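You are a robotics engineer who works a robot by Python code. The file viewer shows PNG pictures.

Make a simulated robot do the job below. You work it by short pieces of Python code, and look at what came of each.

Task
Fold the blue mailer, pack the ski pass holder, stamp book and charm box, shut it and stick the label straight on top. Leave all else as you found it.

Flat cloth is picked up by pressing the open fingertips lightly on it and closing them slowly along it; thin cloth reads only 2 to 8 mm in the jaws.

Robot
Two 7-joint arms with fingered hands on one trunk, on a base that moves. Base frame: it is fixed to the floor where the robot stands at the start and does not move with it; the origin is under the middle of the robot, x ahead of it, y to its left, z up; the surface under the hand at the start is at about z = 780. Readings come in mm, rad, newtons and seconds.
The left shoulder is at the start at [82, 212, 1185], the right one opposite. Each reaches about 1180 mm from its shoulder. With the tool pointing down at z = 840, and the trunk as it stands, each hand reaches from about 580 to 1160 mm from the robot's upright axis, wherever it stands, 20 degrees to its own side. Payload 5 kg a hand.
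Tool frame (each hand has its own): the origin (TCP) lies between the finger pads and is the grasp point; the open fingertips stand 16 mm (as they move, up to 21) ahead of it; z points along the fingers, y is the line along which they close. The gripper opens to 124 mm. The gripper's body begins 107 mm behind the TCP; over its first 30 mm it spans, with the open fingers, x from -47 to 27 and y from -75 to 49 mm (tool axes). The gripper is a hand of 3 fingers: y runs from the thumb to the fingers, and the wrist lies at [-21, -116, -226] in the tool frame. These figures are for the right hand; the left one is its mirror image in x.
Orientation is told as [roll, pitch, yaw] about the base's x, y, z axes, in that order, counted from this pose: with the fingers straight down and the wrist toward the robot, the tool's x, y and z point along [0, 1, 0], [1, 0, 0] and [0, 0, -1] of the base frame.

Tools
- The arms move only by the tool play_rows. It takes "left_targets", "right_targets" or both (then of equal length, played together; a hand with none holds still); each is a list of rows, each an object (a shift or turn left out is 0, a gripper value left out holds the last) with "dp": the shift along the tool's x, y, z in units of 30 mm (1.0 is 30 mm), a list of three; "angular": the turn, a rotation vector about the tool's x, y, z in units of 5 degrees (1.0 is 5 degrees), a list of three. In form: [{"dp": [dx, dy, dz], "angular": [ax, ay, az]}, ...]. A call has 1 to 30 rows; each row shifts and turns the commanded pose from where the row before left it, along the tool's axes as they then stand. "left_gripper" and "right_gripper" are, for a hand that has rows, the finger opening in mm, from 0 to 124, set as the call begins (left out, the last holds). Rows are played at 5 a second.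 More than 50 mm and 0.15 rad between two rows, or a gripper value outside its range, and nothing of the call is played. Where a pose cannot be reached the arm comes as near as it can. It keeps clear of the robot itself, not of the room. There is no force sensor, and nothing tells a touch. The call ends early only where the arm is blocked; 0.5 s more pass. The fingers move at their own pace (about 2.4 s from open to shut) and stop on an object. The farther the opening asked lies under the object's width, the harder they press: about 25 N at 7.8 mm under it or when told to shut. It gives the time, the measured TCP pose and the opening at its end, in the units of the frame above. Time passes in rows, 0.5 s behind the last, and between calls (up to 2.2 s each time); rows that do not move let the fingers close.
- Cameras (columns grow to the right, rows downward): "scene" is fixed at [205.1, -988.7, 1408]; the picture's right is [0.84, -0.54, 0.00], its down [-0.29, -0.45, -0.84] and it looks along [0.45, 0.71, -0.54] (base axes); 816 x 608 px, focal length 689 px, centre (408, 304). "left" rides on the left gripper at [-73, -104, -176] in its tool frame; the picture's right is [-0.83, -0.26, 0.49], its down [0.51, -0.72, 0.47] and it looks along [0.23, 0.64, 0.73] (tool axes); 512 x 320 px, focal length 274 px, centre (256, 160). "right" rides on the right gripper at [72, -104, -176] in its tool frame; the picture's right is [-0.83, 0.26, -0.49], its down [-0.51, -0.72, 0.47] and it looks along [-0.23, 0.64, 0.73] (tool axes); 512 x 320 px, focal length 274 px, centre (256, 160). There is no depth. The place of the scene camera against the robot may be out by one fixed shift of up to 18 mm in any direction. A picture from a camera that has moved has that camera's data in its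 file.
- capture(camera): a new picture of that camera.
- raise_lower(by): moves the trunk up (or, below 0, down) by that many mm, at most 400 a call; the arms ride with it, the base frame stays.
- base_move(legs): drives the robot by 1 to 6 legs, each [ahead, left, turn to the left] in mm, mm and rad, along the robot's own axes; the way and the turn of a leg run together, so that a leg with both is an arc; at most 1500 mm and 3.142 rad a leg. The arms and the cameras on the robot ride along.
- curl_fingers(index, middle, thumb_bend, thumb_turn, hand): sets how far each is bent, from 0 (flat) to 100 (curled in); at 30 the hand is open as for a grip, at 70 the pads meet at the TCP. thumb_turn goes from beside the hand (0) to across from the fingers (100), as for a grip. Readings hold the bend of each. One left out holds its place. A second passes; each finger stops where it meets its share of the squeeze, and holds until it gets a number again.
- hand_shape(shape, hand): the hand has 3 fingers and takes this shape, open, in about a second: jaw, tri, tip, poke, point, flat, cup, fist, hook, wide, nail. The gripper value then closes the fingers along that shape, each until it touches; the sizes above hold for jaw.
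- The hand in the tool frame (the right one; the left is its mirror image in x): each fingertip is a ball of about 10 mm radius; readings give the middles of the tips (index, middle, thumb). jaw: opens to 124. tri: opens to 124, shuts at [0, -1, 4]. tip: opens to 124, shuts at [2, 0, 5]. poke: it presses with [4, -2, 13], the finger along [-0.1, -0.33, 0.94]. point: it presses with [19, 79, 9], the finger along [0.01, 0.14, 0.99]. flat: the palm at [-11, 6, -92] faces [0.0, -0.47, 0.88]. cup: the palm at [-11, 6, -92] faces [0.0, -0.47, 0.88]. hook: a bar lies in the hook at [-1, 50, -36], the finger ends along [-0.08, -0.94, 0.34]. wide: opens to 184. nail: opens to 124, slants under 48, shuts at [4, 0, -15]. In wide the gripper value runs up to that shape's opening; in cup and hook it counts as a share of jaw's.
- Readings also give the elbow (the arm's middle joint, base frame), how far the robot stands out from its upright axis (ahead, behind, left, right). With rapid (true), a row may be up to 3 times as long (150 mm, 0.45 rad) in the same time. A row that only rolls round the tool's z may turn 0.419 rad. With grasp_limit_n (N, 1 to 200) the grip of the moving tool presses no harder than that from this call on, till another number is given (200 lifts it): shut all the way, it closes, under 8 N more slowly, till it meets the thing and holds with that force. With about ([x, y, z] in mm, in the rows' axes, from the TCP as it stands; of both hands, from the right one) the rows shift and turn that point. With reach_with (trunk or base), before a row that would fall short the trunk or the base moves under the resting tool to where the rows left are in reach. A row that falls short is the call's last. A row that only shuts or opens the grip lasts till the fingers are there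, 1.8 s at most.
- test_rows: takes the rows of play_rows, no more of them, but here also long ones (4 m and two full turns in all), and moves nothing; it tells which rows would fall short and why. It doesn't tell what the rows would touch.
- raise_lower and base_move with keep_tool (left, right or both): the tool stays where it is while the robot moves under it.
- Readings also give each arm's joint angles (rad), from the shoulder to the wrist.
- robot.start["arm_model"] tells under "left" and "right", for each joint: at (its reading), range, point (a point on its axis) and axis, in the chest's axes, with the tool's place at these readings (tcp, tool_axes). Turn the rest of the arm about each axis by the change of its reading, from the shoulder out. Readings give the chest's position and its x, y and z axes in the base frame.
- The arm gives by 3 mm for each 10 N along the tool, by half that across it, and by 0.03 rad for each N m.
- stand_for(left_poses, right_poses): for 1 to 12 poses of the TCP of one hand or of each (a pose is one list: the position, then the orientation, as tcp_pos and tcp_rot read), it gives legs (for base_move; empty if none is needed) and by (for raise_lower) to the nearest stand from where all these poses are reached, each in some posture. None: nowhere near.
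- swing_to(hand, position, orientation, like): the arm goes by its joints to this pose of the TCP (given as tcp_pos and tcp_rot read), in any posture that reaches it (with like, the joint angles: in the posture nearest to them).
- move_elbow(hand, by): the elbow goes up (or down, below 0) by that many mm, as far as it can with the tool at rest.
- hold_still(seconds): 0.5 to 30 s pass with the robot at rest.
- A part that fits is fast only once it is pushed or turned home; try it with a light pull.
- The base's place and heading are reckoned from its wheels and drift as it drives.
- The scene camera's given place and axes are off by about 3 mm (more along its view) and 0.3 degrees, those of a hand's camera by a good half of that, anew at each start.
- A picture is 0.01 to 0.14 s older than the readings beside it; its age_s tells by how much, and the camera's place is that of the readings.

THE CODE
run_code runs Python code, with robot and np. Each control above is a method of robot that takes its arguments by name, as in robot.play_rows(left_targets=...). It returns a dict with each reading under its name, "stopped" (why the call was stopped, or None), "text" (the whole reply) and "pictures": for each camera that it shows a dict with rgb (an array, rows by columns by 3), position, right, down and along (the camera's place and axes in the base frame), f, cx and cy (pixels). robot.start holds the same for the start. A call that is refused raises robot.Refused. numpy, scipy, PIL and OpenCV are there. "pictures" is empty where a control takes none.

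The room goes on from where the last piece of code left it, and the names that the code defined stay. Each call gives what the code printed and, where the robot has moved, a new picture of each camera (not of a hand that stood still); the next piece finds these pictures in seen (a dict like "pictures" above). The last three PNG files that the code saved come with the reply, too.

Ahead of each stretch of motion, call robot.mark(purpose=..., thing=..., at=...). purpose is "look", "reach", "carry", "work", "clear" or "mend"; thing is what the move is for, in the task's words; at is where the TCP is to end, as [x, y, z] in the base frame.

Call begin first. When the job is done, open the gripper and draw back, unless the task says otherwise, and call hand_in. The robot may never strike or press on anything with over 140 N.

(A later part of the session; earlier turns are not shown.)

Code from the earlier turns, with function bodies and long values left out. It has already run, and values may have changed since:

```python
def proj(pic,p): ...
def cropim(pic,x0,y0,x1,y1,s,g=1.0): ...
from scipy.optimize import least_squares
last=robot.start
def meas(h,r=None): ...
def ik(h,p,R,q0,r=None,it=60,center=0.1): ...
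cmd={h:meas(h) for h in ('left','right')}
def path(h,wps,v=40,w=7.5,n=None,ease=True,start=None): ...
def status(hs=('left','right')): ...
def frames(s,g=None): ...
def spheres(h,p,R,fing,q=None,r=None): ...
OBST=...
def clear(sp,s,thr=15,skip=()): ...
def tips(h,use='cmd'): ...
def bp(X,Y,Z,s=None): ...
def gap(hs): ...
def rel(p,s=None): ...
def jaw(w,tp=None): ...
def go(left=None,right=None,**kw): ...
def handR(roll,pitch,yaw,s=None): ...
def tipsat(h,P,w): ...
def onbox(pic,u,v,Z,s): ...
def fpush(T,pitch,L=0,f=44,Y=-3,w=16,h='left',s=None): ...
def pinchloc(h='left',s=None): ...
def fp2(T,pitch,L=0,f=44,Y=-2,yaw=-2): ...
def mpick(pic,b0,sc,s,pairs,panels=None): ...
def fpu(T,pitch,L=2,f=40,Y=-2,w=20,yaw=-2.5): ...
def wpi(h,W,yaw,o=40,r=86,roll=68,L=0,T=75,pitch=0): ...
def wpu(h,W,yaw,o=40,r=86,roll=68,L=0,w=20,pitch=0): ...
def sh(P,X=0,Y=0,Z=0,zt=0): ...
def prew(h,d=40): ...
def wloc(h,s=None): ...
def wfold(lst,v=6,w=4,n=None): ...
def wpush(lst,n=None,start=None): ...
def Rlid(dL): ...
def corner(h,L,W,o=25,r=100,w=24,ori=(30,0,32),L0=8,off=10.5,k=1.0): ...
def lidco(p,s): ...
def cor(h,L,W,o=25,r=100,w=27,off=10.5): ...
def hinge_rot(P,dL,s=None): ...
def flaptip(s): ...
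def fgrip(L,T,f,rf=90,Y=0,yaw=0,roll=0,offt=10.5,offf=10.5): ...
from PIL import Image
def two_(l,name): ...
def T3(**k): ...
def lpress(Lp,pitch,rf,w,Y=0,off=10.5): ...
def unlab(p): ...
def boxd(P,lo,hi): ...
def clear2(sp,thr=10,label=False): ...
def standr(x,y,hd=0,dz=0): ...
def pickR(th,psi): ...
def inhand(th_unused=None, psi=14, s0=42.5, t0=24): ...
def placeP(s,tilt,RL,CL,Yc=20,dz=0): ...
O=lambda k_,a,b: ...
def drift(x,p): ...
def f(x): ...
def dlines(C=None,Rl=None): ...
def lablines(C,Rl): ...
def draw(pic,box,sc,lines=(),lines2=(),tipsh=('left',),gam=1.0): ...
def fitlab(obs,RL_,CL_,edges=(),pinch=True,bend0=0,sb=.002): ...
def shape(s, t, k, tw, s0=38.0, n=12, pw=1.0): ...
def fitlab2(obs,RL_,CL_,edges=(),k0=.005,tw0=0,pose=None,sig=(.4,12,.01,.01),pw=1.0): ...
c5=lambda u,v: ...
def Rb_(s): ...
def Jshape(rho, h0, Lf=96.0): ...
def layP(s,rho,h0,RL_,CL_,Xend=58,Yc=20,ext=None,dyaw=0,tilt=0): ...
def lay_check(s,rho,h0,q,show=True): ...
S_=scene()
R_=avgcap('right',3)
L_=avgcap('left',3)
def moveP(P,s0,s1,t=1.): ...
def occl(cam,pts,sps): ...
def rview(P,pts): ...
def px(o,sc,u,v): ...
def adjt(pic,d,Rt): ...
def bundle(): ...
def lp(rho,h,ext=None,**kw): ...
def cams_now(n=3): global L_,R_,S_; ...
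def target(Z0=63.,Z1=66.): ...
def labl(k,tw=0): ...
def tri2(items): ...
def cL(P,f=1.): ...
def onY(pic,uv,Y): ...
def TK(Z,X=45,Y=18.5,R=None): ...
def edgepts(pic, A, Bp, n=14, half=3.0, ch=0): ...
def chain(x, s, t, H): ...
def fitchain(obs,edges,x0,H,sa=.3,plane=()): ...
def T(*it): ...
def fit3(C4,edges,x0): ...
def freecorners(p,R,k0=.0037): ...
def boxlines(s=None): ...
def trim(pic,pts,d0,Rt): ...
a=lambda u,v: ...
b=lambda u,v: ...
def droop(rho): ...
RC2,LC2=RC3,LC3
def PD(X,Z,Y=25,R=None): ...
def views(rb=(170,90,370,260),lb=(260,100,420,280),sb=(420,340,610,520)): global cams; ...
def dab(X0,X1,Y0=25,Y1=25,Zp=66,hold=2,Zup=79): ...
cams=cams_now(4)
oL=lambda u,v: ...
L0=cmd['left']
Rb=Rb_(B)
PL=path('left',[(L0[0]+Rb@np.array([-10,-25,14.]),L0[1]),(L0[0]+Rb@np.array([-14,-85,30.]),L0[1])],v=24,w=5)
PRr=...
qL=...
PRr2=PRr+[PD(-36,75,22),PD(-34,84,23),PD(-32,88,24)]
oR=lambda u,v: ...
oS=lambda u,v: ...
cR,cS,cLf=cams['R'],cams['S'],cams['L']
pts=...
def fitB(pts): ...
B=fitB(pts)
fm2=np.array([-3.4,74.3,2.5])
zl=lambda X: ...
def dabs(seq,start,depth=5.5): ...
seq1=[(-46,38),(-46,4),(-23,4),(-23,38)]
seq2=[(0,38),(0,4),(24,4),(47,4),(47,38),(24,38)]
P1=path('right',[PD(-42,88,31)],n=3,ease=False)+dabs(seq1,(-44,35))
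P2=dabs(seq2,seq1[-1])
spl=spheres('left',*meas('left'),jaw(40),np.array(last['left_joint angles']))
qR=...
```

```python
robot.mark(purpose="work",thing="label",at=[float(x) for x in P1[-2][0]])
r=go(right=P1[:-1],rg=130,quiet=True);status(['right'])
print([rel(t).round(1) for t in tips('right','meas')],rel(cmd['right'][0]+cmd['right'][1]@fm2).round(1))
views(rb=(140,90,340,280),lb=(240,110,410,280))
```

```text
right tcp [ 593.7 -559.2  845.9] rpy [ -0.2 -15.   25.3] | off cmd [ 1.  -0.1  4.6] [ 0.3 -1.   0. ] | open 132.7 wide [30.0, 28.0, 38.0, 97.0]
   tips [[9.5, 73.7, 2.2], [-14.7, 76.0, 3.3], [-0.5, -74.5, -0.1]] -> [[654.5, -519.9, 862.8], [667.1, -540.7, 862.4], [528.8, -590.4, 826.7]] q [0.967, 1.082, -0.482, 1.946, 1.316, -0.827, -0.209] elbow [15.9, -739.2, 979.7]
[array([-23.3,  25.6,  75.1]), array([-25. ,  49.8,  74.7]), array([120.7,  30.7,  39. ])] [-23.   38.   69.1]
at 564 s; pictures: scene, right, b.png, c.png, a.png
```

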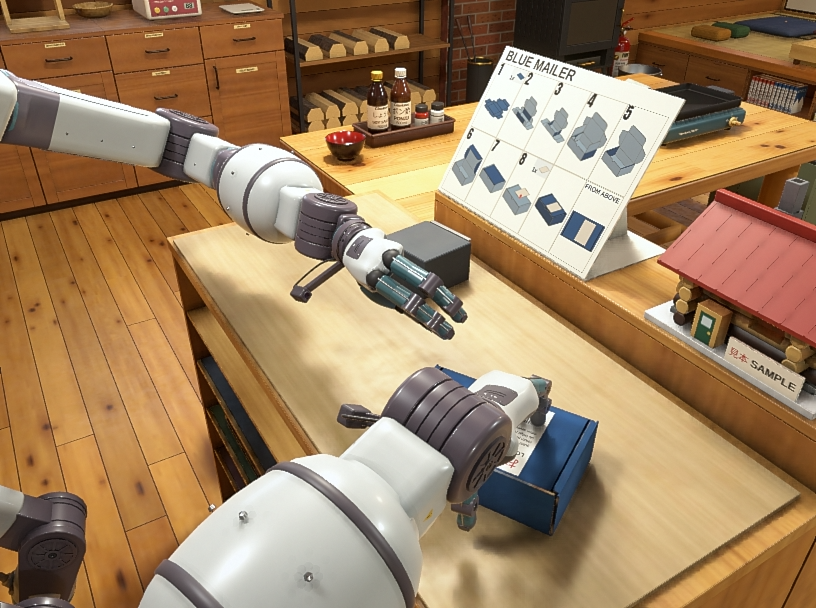

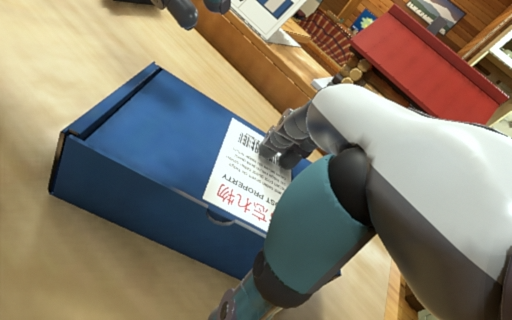

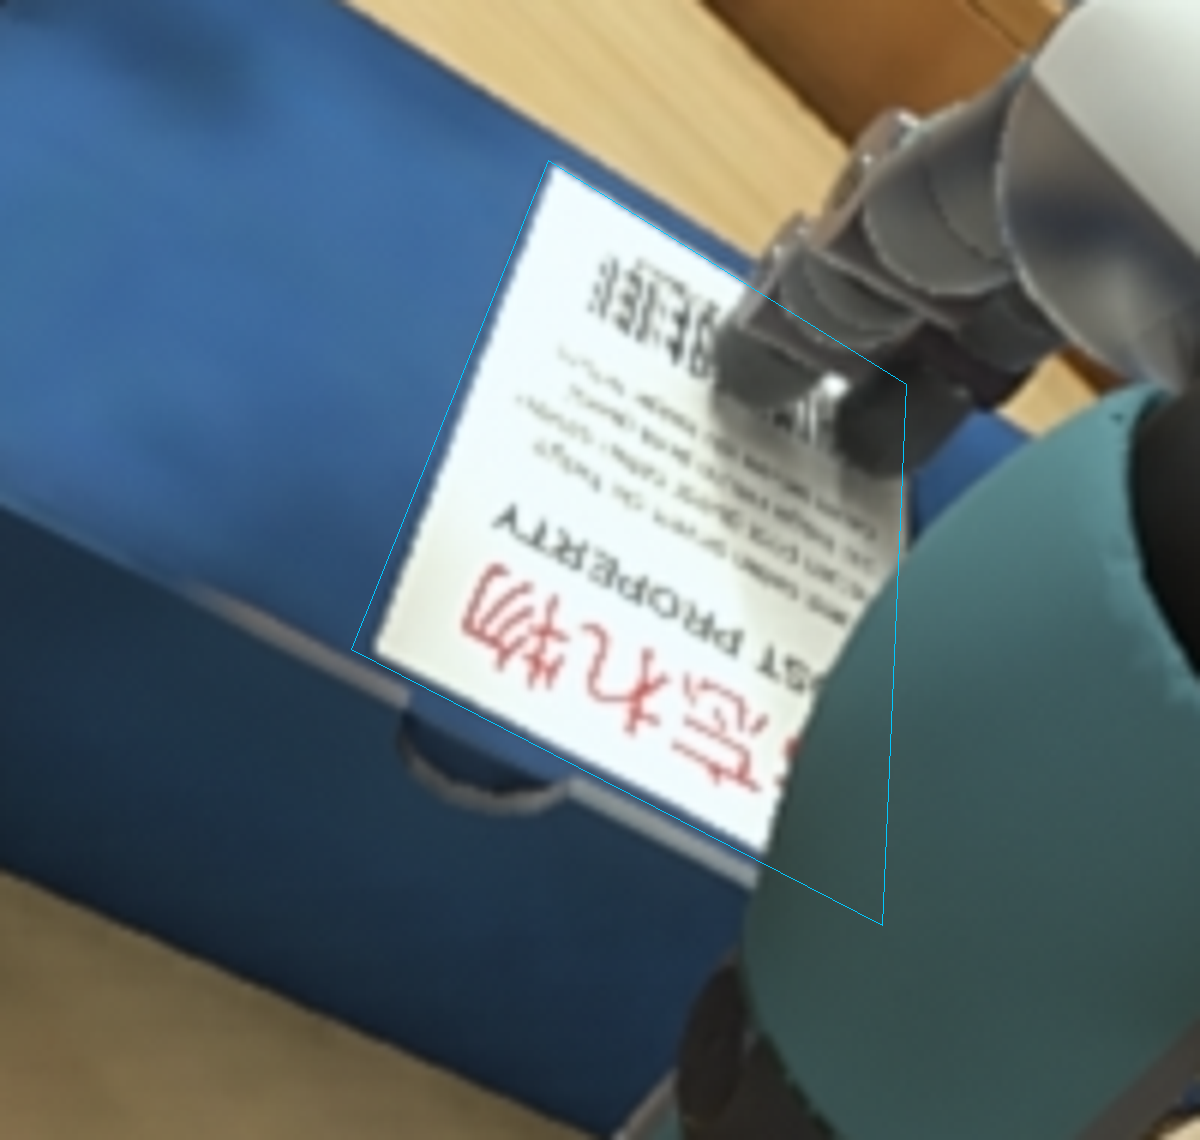

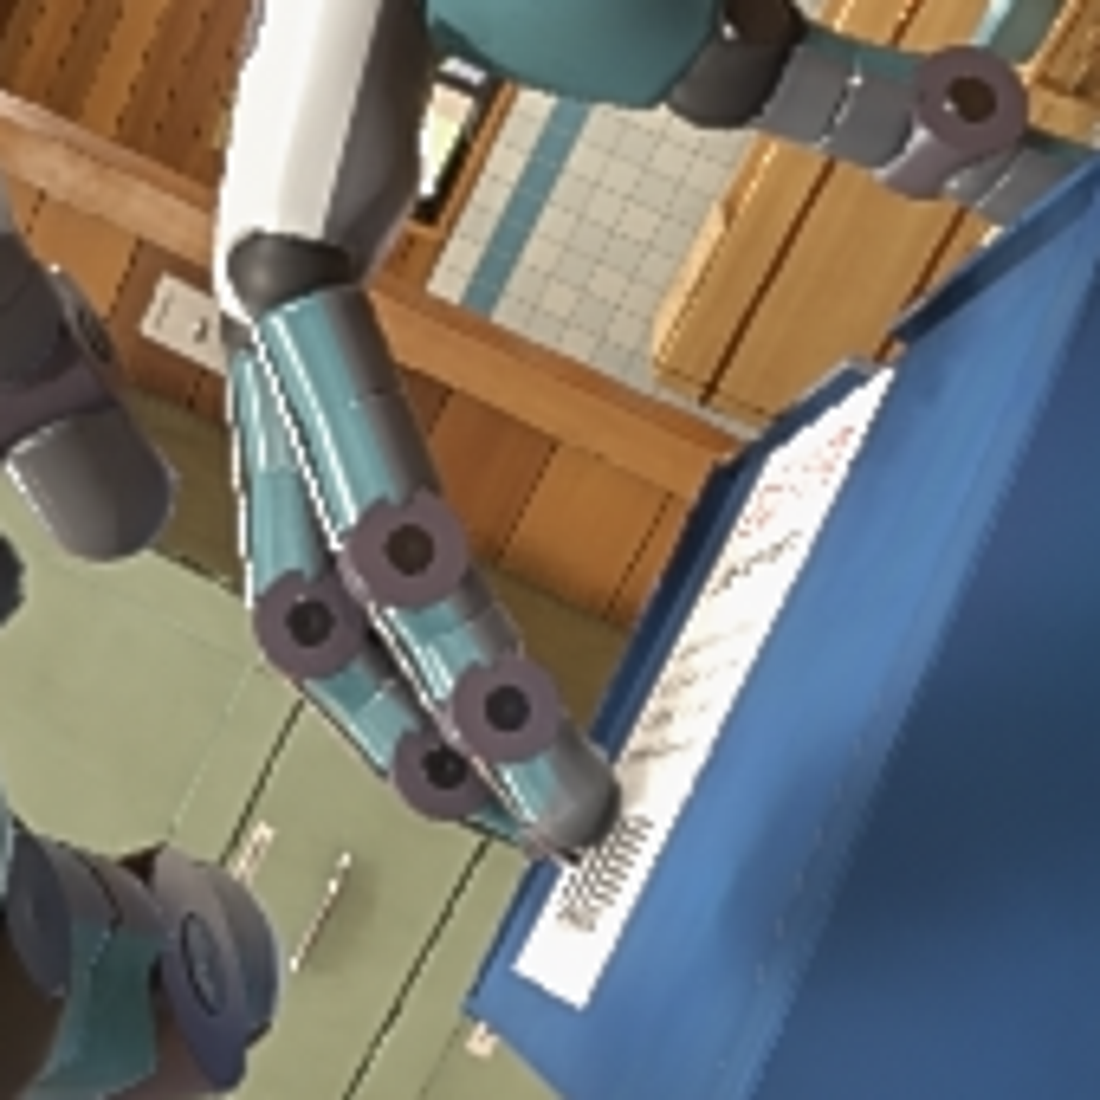

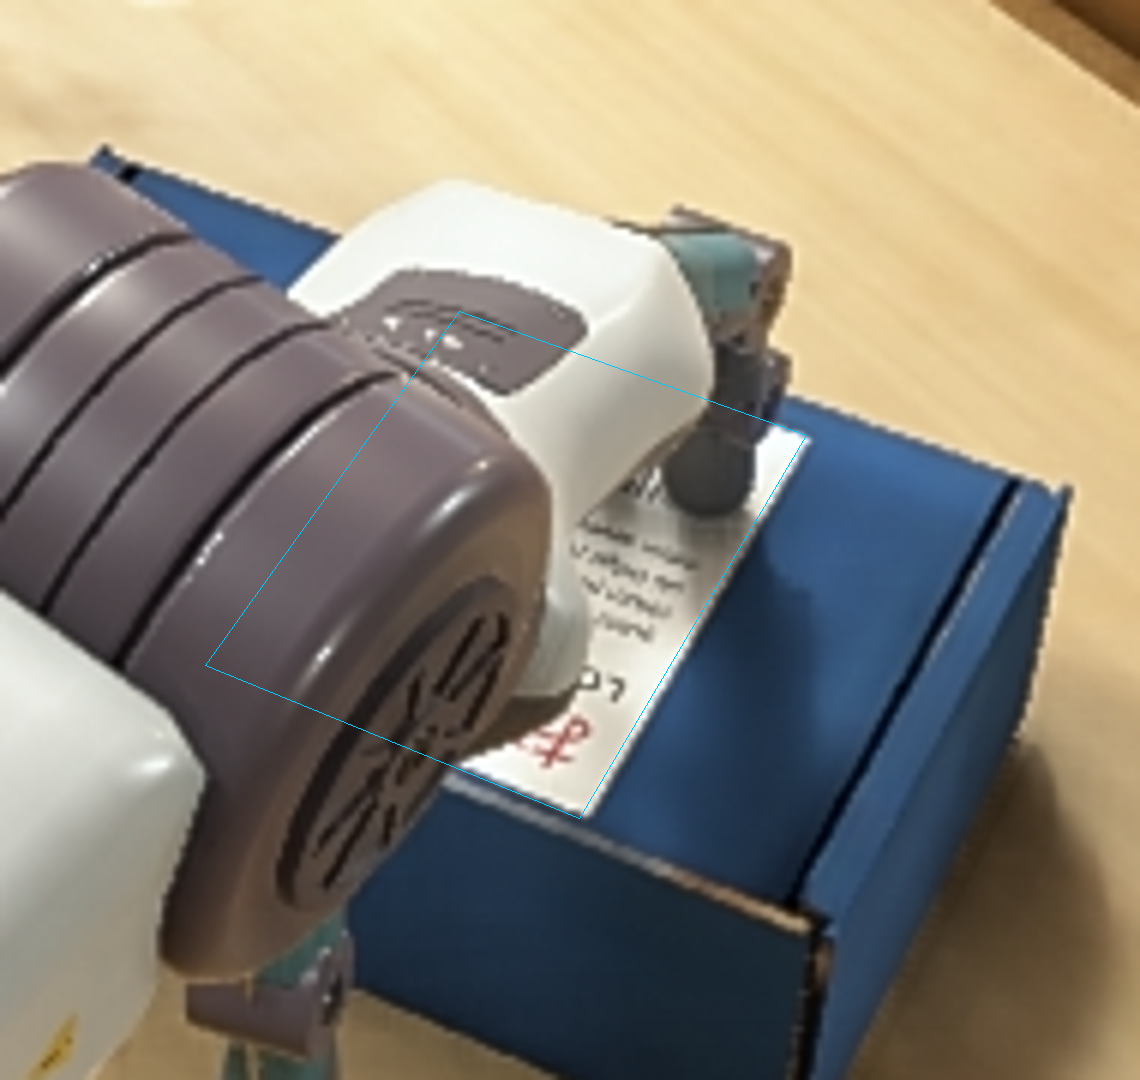

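```python
seq2=[(0,38),(0,4),(24,4),(47,4),(47,39)]
P2=[P1[-1]]+dabs(seq2,seq1[-1])
robot.mark(purpose="work",thing="label",at=[float(x) for x in P2[-2][0]])
r=go(right=P2[:-1],quiet=True);status(['right'])
Pout=(bp(125,95,185),handR(0,-10,-12))
PP=[P2[-1]]+path('right',[PD(49,100,42),Pout],v=30,w=5,start=P2[-1])
robot.mark(purpose="clear",thing="label",at=[float(x) for x in Pout[0]])
r=go(right=PP,quiet=True);status(['right'])
cams=cams_now(4)
draw(cams['R'],(60,90,330,300),4.6,(),(),tipsh=()).save('b.png');draw(cams['L'],(290,110,440,300),6,(),(),tipsh=()).save('c.png');draw(cams['S'],(370,335,610,545),5.4,(),(),tipsh=()).save('a.png')
```

```text
right tcp [ 532.2 -593.   842.6] rpy [ -0.2 -14.7  25.3] | off cmd [ 1.3 -1.   3.5] [ 0.1 -0.8  0. ] | open 132.8 wide [30.0, 28.0, 38.0, 97.0]
   tips [[9.5, 73.7, 2.2], [-14.4, 75.7, 1.4], [-0.5, -74.5, -0.1]] -> [[593.1, -553.7, 859.2], [604.8, -574.6, 860.5], [467.3, -624.3, 823.8]] q [0.782, 1.262, -0.389, 2.009, 1.464, -0.696, -0.288] elbow [-47.7, -760.5, 1043.0]
right tcp [ 555.3 -648.6  973.9] rpy [  0.1 -10.   15.2] | off cmd [0.9 0.9 1.2] [0.1 0.1 0. ] | open 131.8 wide [30.0, 29.0, 38.0, 97.0]
   tips [[9.5, 73.7, 2.2], [-15.4, 74.7, 4.2], [-0.5, -74.5, -0.1]] -> [[623.2, -620.2, 984.5], [631.0, -643.9, 982.7], [484.6, -668.4, 961.1]] q [1.077, 1.262, -0.377, 1.962, 1.421, -1.014, -0.044] elbow [-9.9, -773.2, 1068.7]
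at 572 s; pictures: scene, right, b.png, c.png, a.png
```

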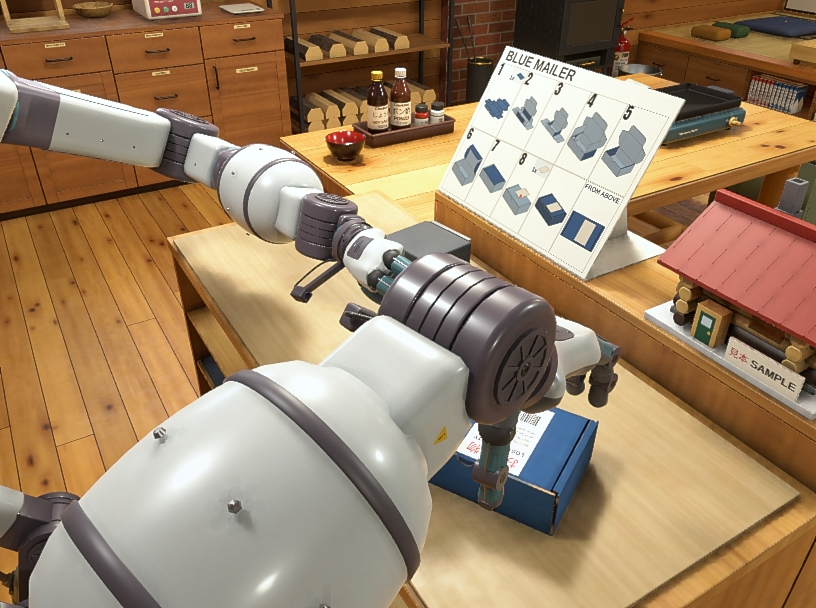

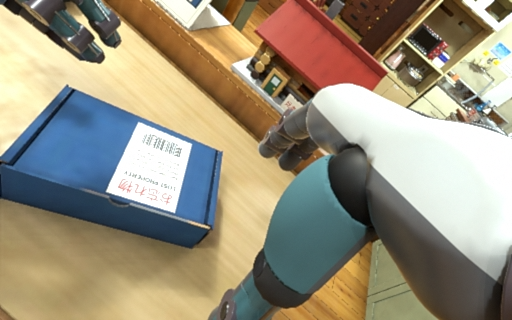

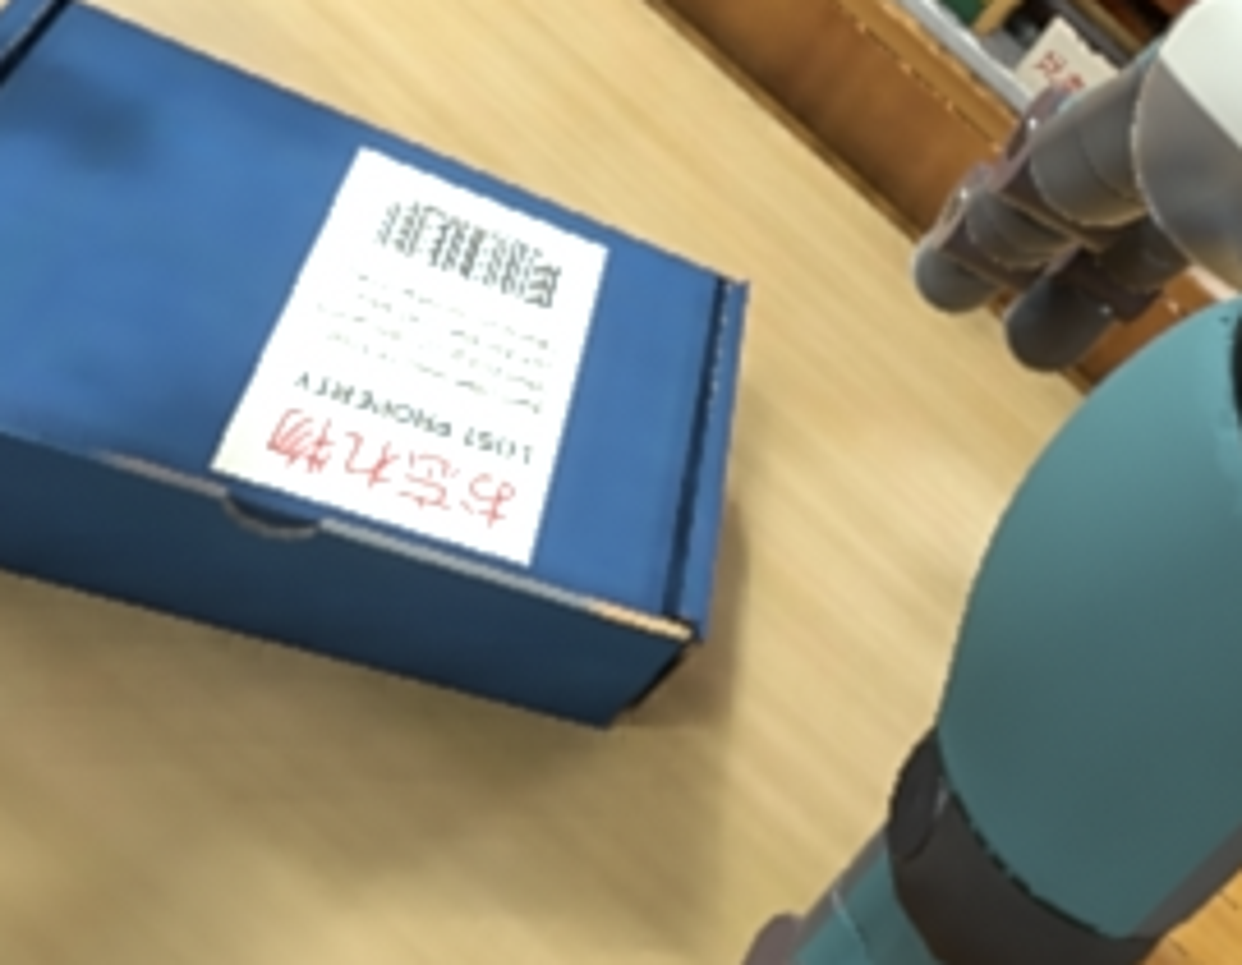

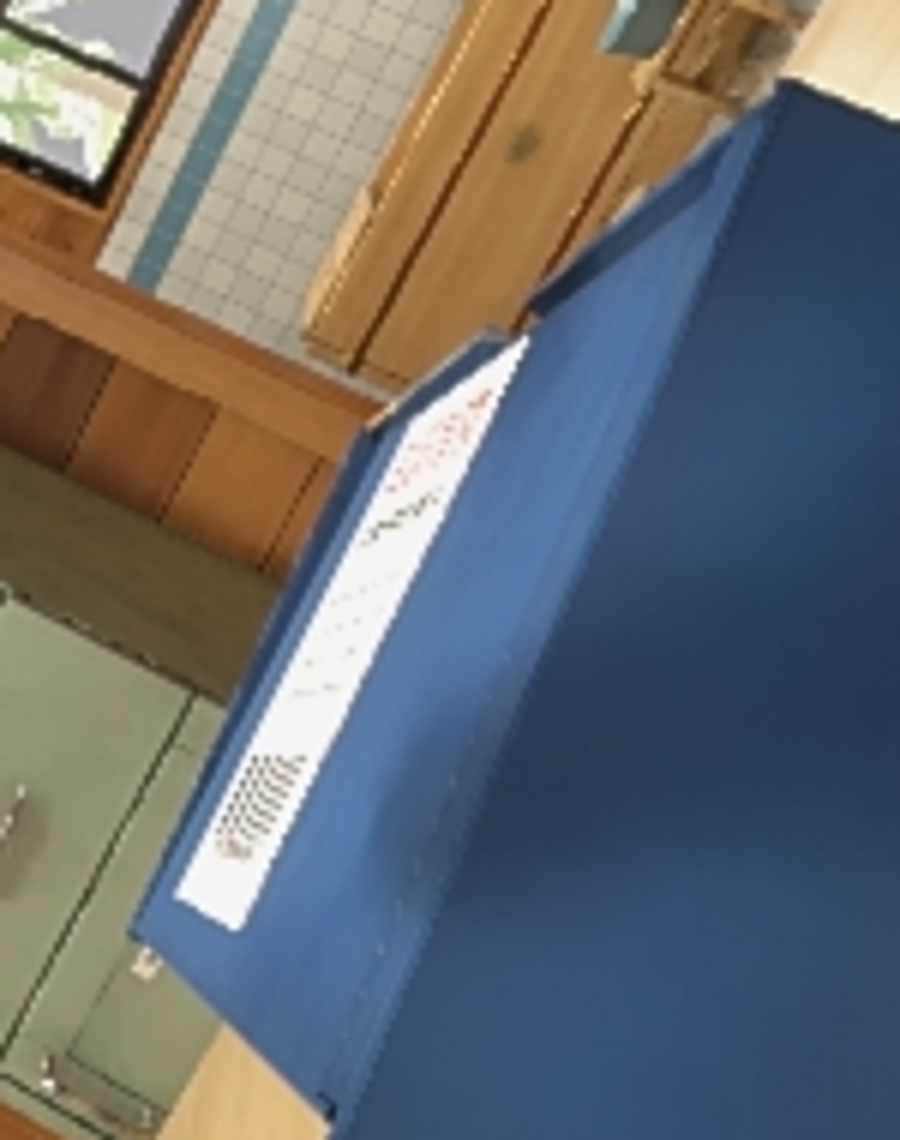

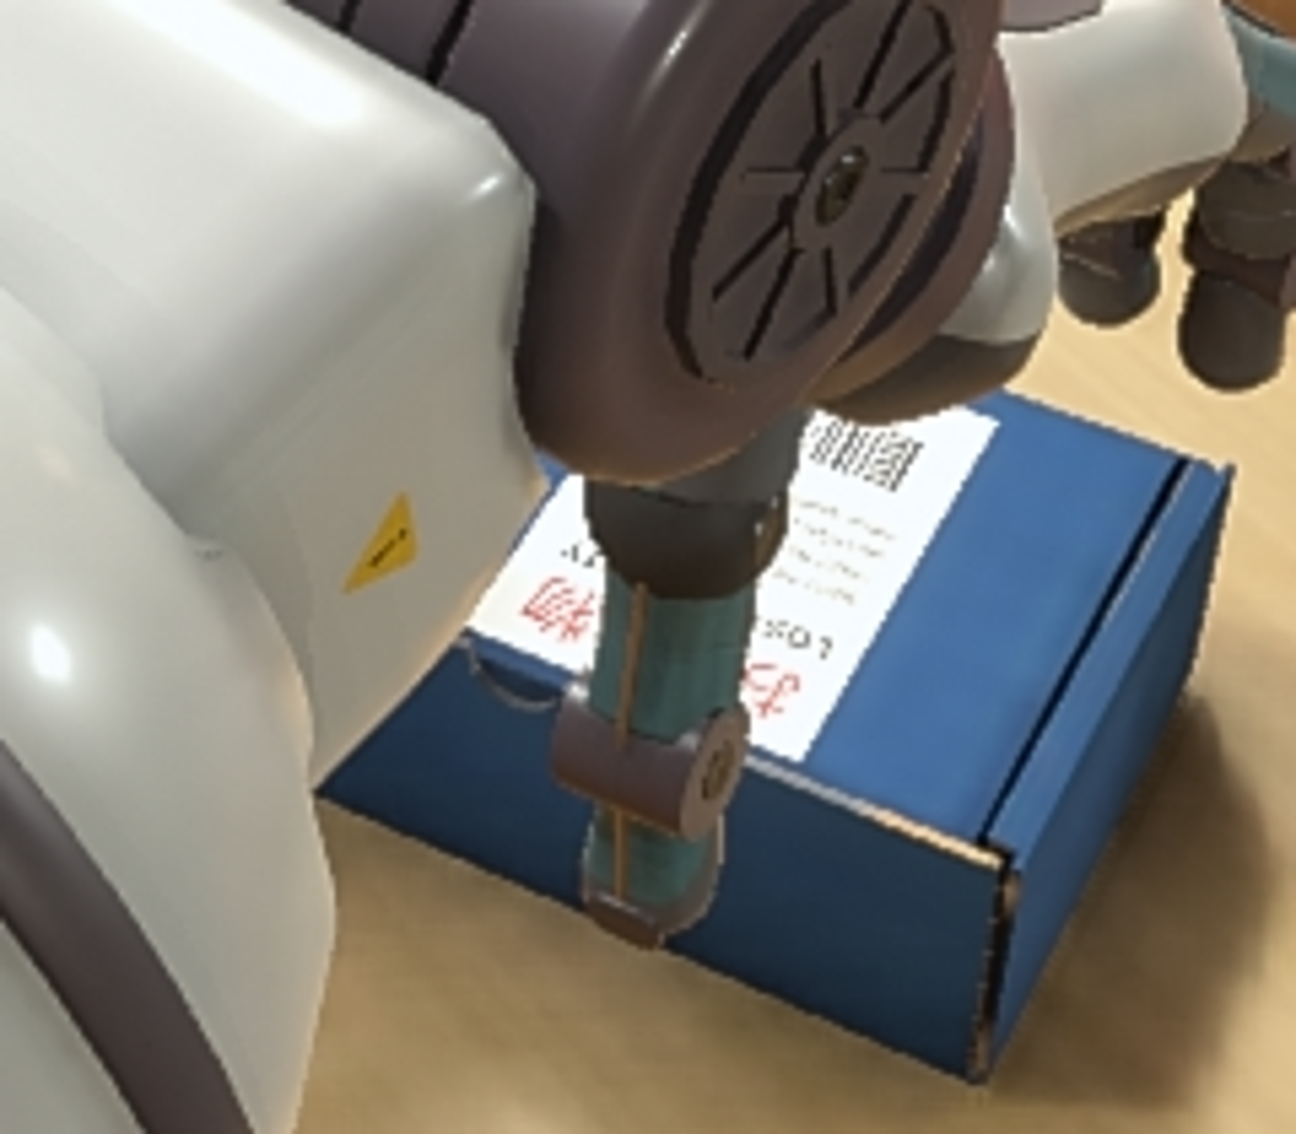

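```python
a=lambda u,v:px((60,90),4.6,u,v)
cR,_=trim(R_,[((-64.5,-99,65.5),a(84,4)),((-64.5,99,65.5),a(720,276)),((-67.3,109.4,65.6),a(749,282)),((67.3,109.4,65.6),a(704,641)),((65.5,-11,64.7),a(226,497)),((65.5,11,64.7),a(319,529)),((-67.3,-109.4,65.6),np.array([67.5,85.]))],RC2,meas('right')[1])
zf=lambda X:63.7-X*.031
def onlid(pic,uv):
    Z=63.7
    for i in range(3):P=onbox(pic,*uv,Z,B);Z=zf(P[0])
    return P
Cn={'NL':a(209,468),'NR':a(529,567),'FR':a(609,248),'FL':a(361,147)};Q={k:onlid(cR,v) for k,v in Cn.items()};print({k:v.round(1).tolist() for k,v in Q.items()},np.mean(list(Q.values()),0).round(1))
def line(A,Bp,ax,ch=0):
    E=np.array([onlid(cR,e) for e in edgepts(cR,A+(Bp-A)*.08,A+(Bp-A)*.92,n=20,half=1.8,ch=ch)]);k=np.polyfit(E[:,1-ax],E[:,ax],1);return np.degrees(k[0]).round(2),k[1].round(1)
print('left',line(Cn['NL'],Cn['FL'],1),'right',line(Cn['NR'],Cn['FR'],1),'back',line(Cn['FL'],Cn['FR'],0),'lid back edge',line(a(84,4),a(720,276),0))
Xs,Ys=np.meshgrid(np.arange(-85,85,.2),np.arange(-125,125,.2),indexing='ij');F0=frames(B)['base'];Pw=F0[0]+Xs[...,None]*F0[1]+Ys[...,None]*F0[2]+zf(Xs)[...,None]*F0[3]
U=proj(cR,Pw.reshape(-1,3)).reshape(*Xs.shape,2)-.5
import cv2
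Image.fromarray(cv2.remap(np.array(R_['rgb']).astype('uint8'),U[...,0].astype('float32'),U[...,1].astype('float32'),cv2.INTER_CUBIC)).save('b.png')
cropim(S_,490,165,630,280,9).save('c.png')
Image.fromarray(np.hstack([robot.start['pictures']['scene']['rgb'],np.array(S_['rgb']).astype('uint8')])).save('a.png')
```

```text
trim [ 1.1  3.7 -5.8  0.5  0.5 -0.6] [-4.5 -0.4  0.7  1.   0.6  1.   0.   0.5 -0.2 -1.5  1.4 -2.1 -0.6  0.7]
{'NL': [58.9, -16.5, 61.9], 'NR': [58.9, 60.9, 61.9], 'FR': [-57.4, 60.1, 65.5], 'FL': [-56.3, -17.4, 65.4]} [ 1.  21.8 63.7]
left (np.float64(0.6), np.float64(-17.0)) right (np.float64(0.41), np.float64(60.4)) back (np.float64(-0.12), np.float64(-56.8)) lid back edge (np.float64(0.14), np.float64(-66.3))
at 572 s; pictures: b.png, c.png, a.png
```

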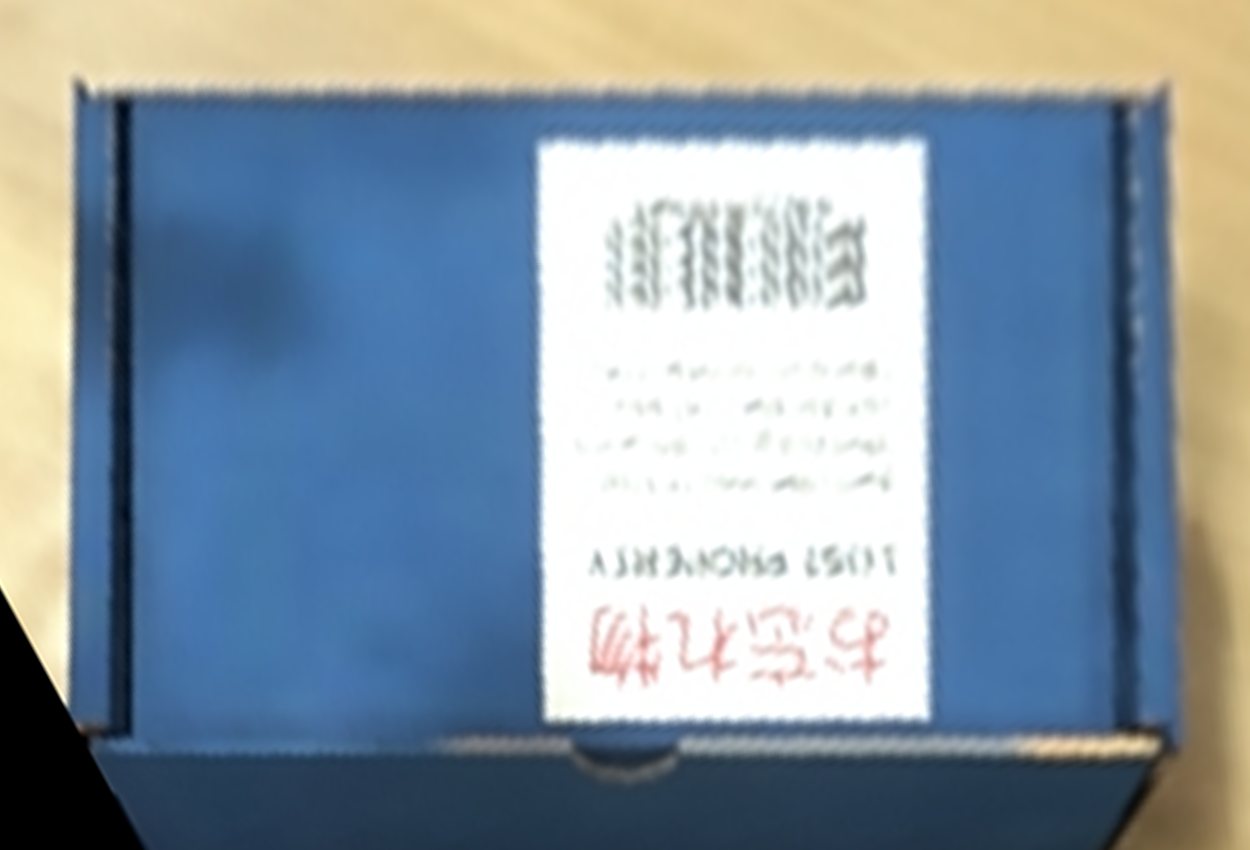

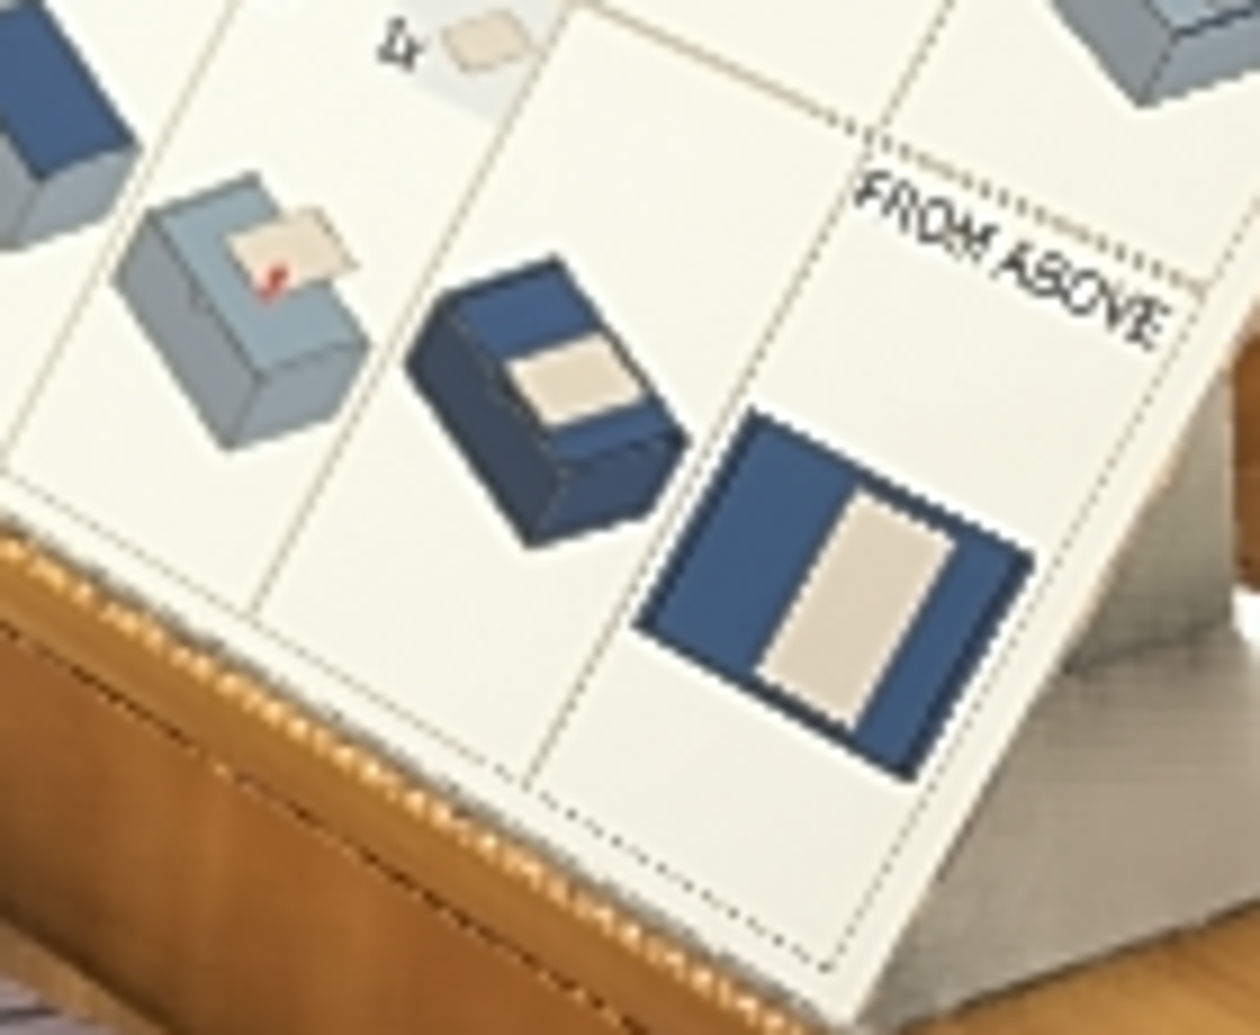

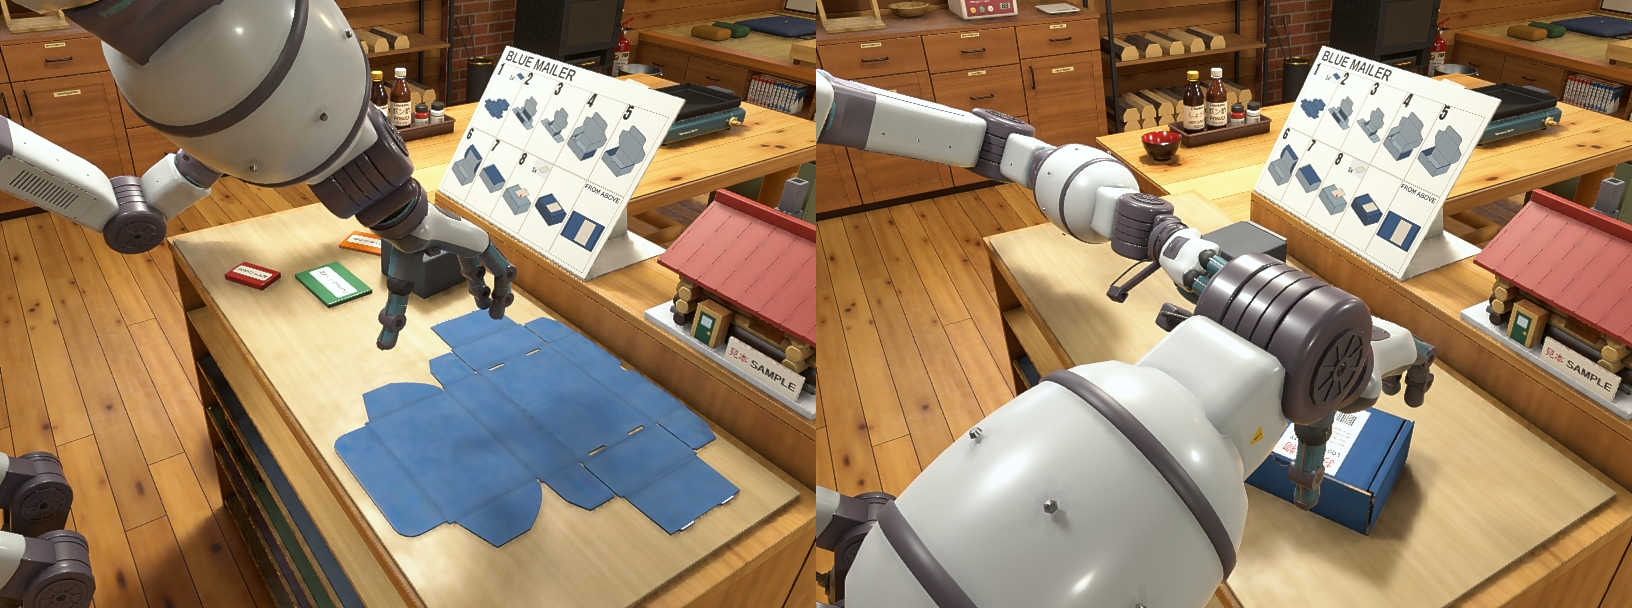

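```python
L0=cmd['left'];L1=(L0[0]+np.array([-45,85,95.]),L0[1])
PL=path('left',[L1],v=22,w=5)
qL=np.array(last['left_joint angles']);bad=False
for i,(p,R) in enumerate(PL):
    qL,e=ik('left',p,R,qL,center=.02,it=25);sp=spheres('left',p,R,jaw(min(110,40+10.4*(i+1))),qL);c2=clear2(sp,25);c1=clear(sp,B,20,skip=tuple(OBST))
    if c1 or c2 or e>1:print(i,e,c1,c2);bad=True
if not bad:
    robot.mark(purpose="clear",thing="blue mailer",at=[float(x) for x in L1[0]])
    r=go(left=PL,lg=110,quiet=True);status()
    cams=cams_now(4)
    draw(cams['R'],(0,70,250,260),5,(),(),tipsh=()).save('b.png');Image.fromarray(np.array(L_['rgb']).astype('uint8')).resize((1024,640)).save('c.png')
```

```text
left tcp [ 579.6 -320.6 1026.3] rpy [  49.1  -42.6 -120.6] | off cmd [-0.3 -0.6 -1.7] [0.1 0.2 0.1] | open 111.0 wide [35.0, 34.0, 34.0, 98.0]
   tips [[-9.5, 64.6, 4.8], [15.9, 65.0, 4.4], [0.4, -65.7, 4.0]] -> [[549.6, -366.2, 1062.5], [570.2, -363.4, 1077.0], [606.2, -282.0, 980.1]] q [1.677, 0.927, -1.36, 2.231, -0.045, -0.093, 0.735] elbow [498.0, 369.0, 1060.1]
right tcp [ 555.3 -648.3  973.5] rpy [ -0.2 -10.1  15.4] | off cmd [0.9 1.2 0.8] [-0.1 -0.1  0.1] | open 131.8 wide [30.0, 29.0, 38.0, 97.0]
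   tips [[9.5, 73.7, 2.2], [-15.4, 74.7, 4.2], [-0.5, -74.5, -0.1]] -> [[623.1, -619.8, 984.2], [631.0, -643.4, 982.5], [484.7, -668.3, 960.6]] q [1.075, 1.262, -0.377, 1.963, 1.419, -1.011, -0.044] elbow [-9.9, -773.2, 1068.7]
at 575 s; pictures: scene, left, b.png, c.png
```

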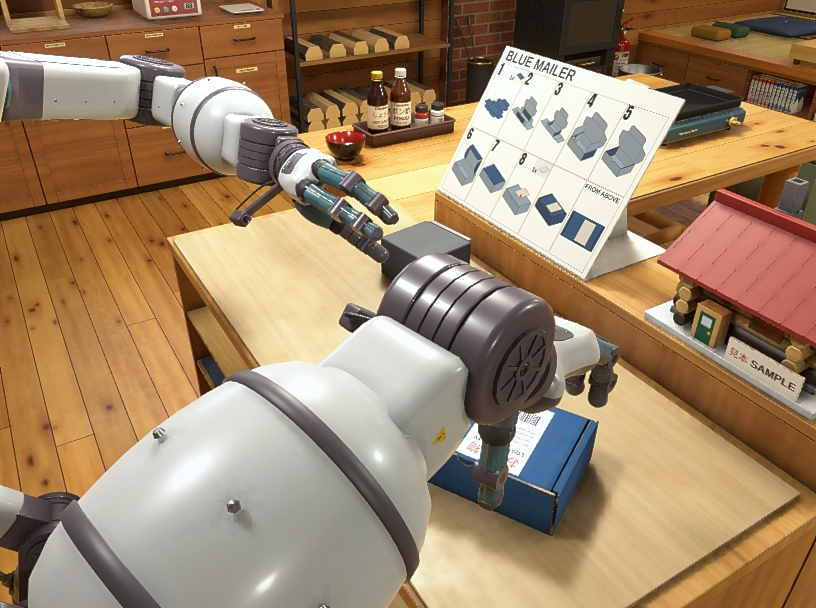

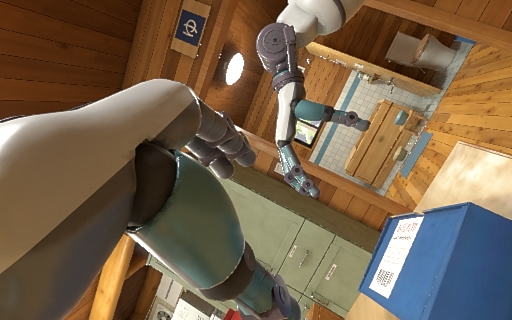

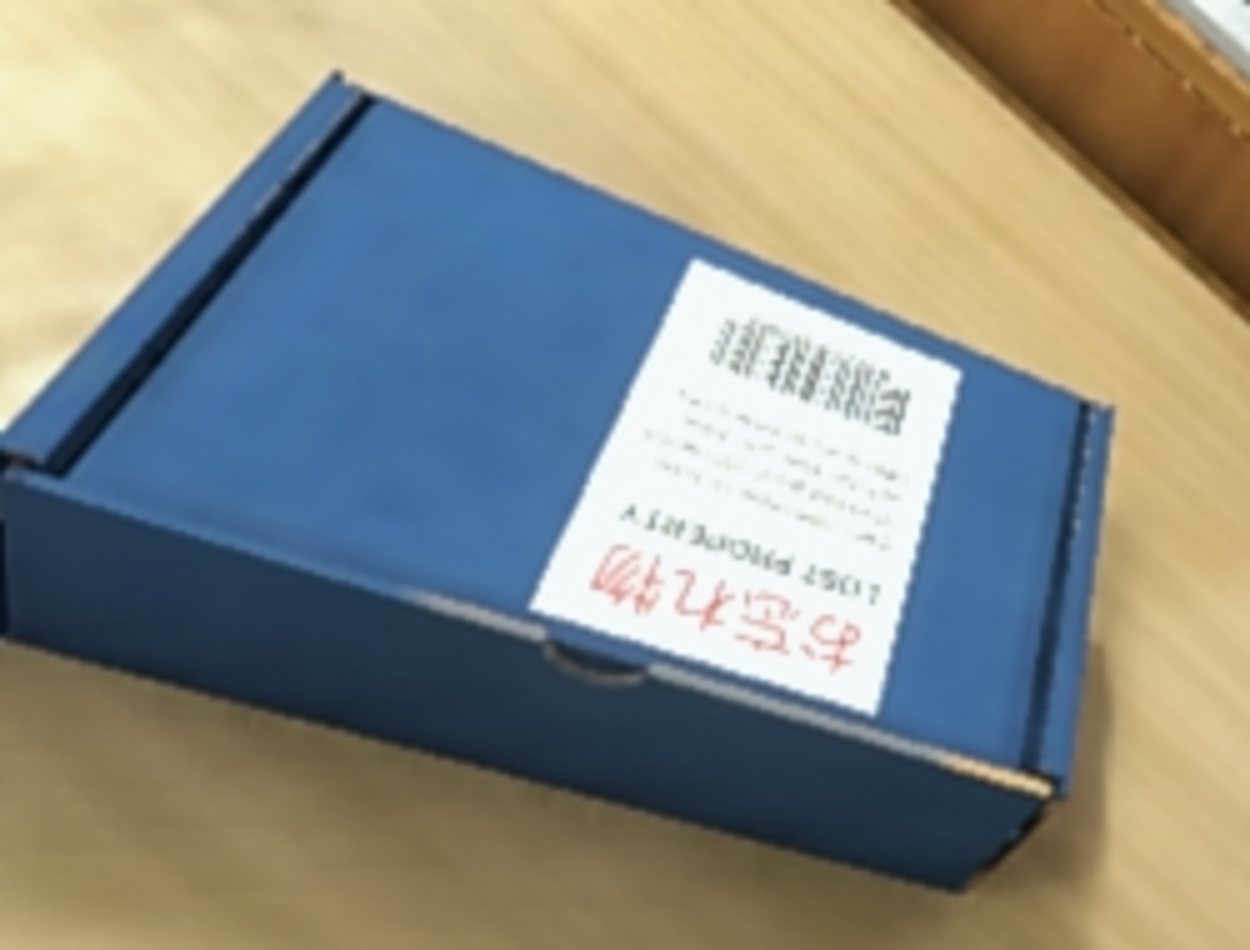

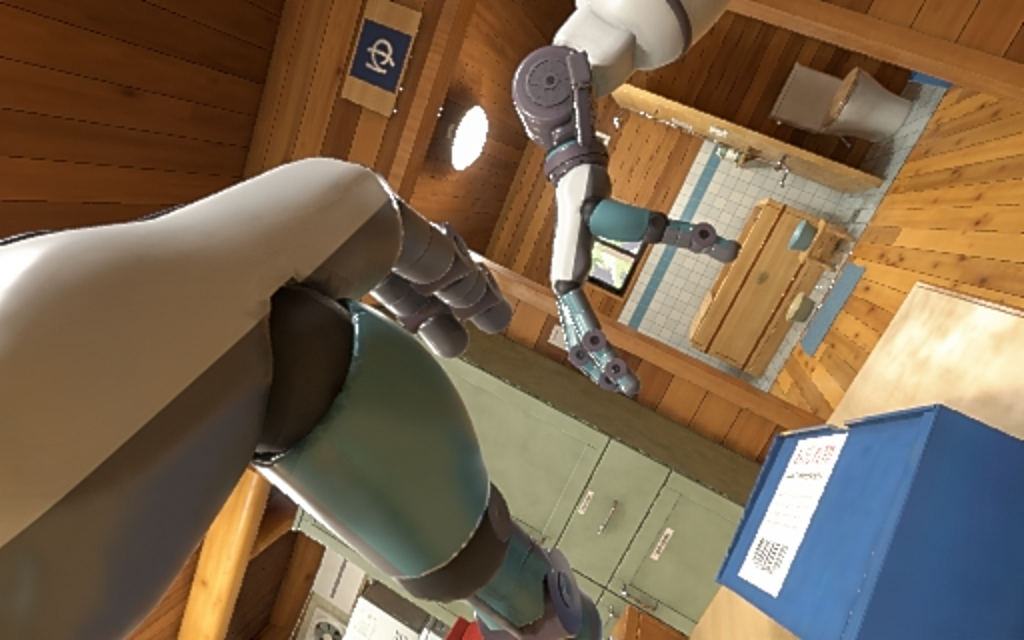

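Request:
hand_in()

```text
Handed in.
```

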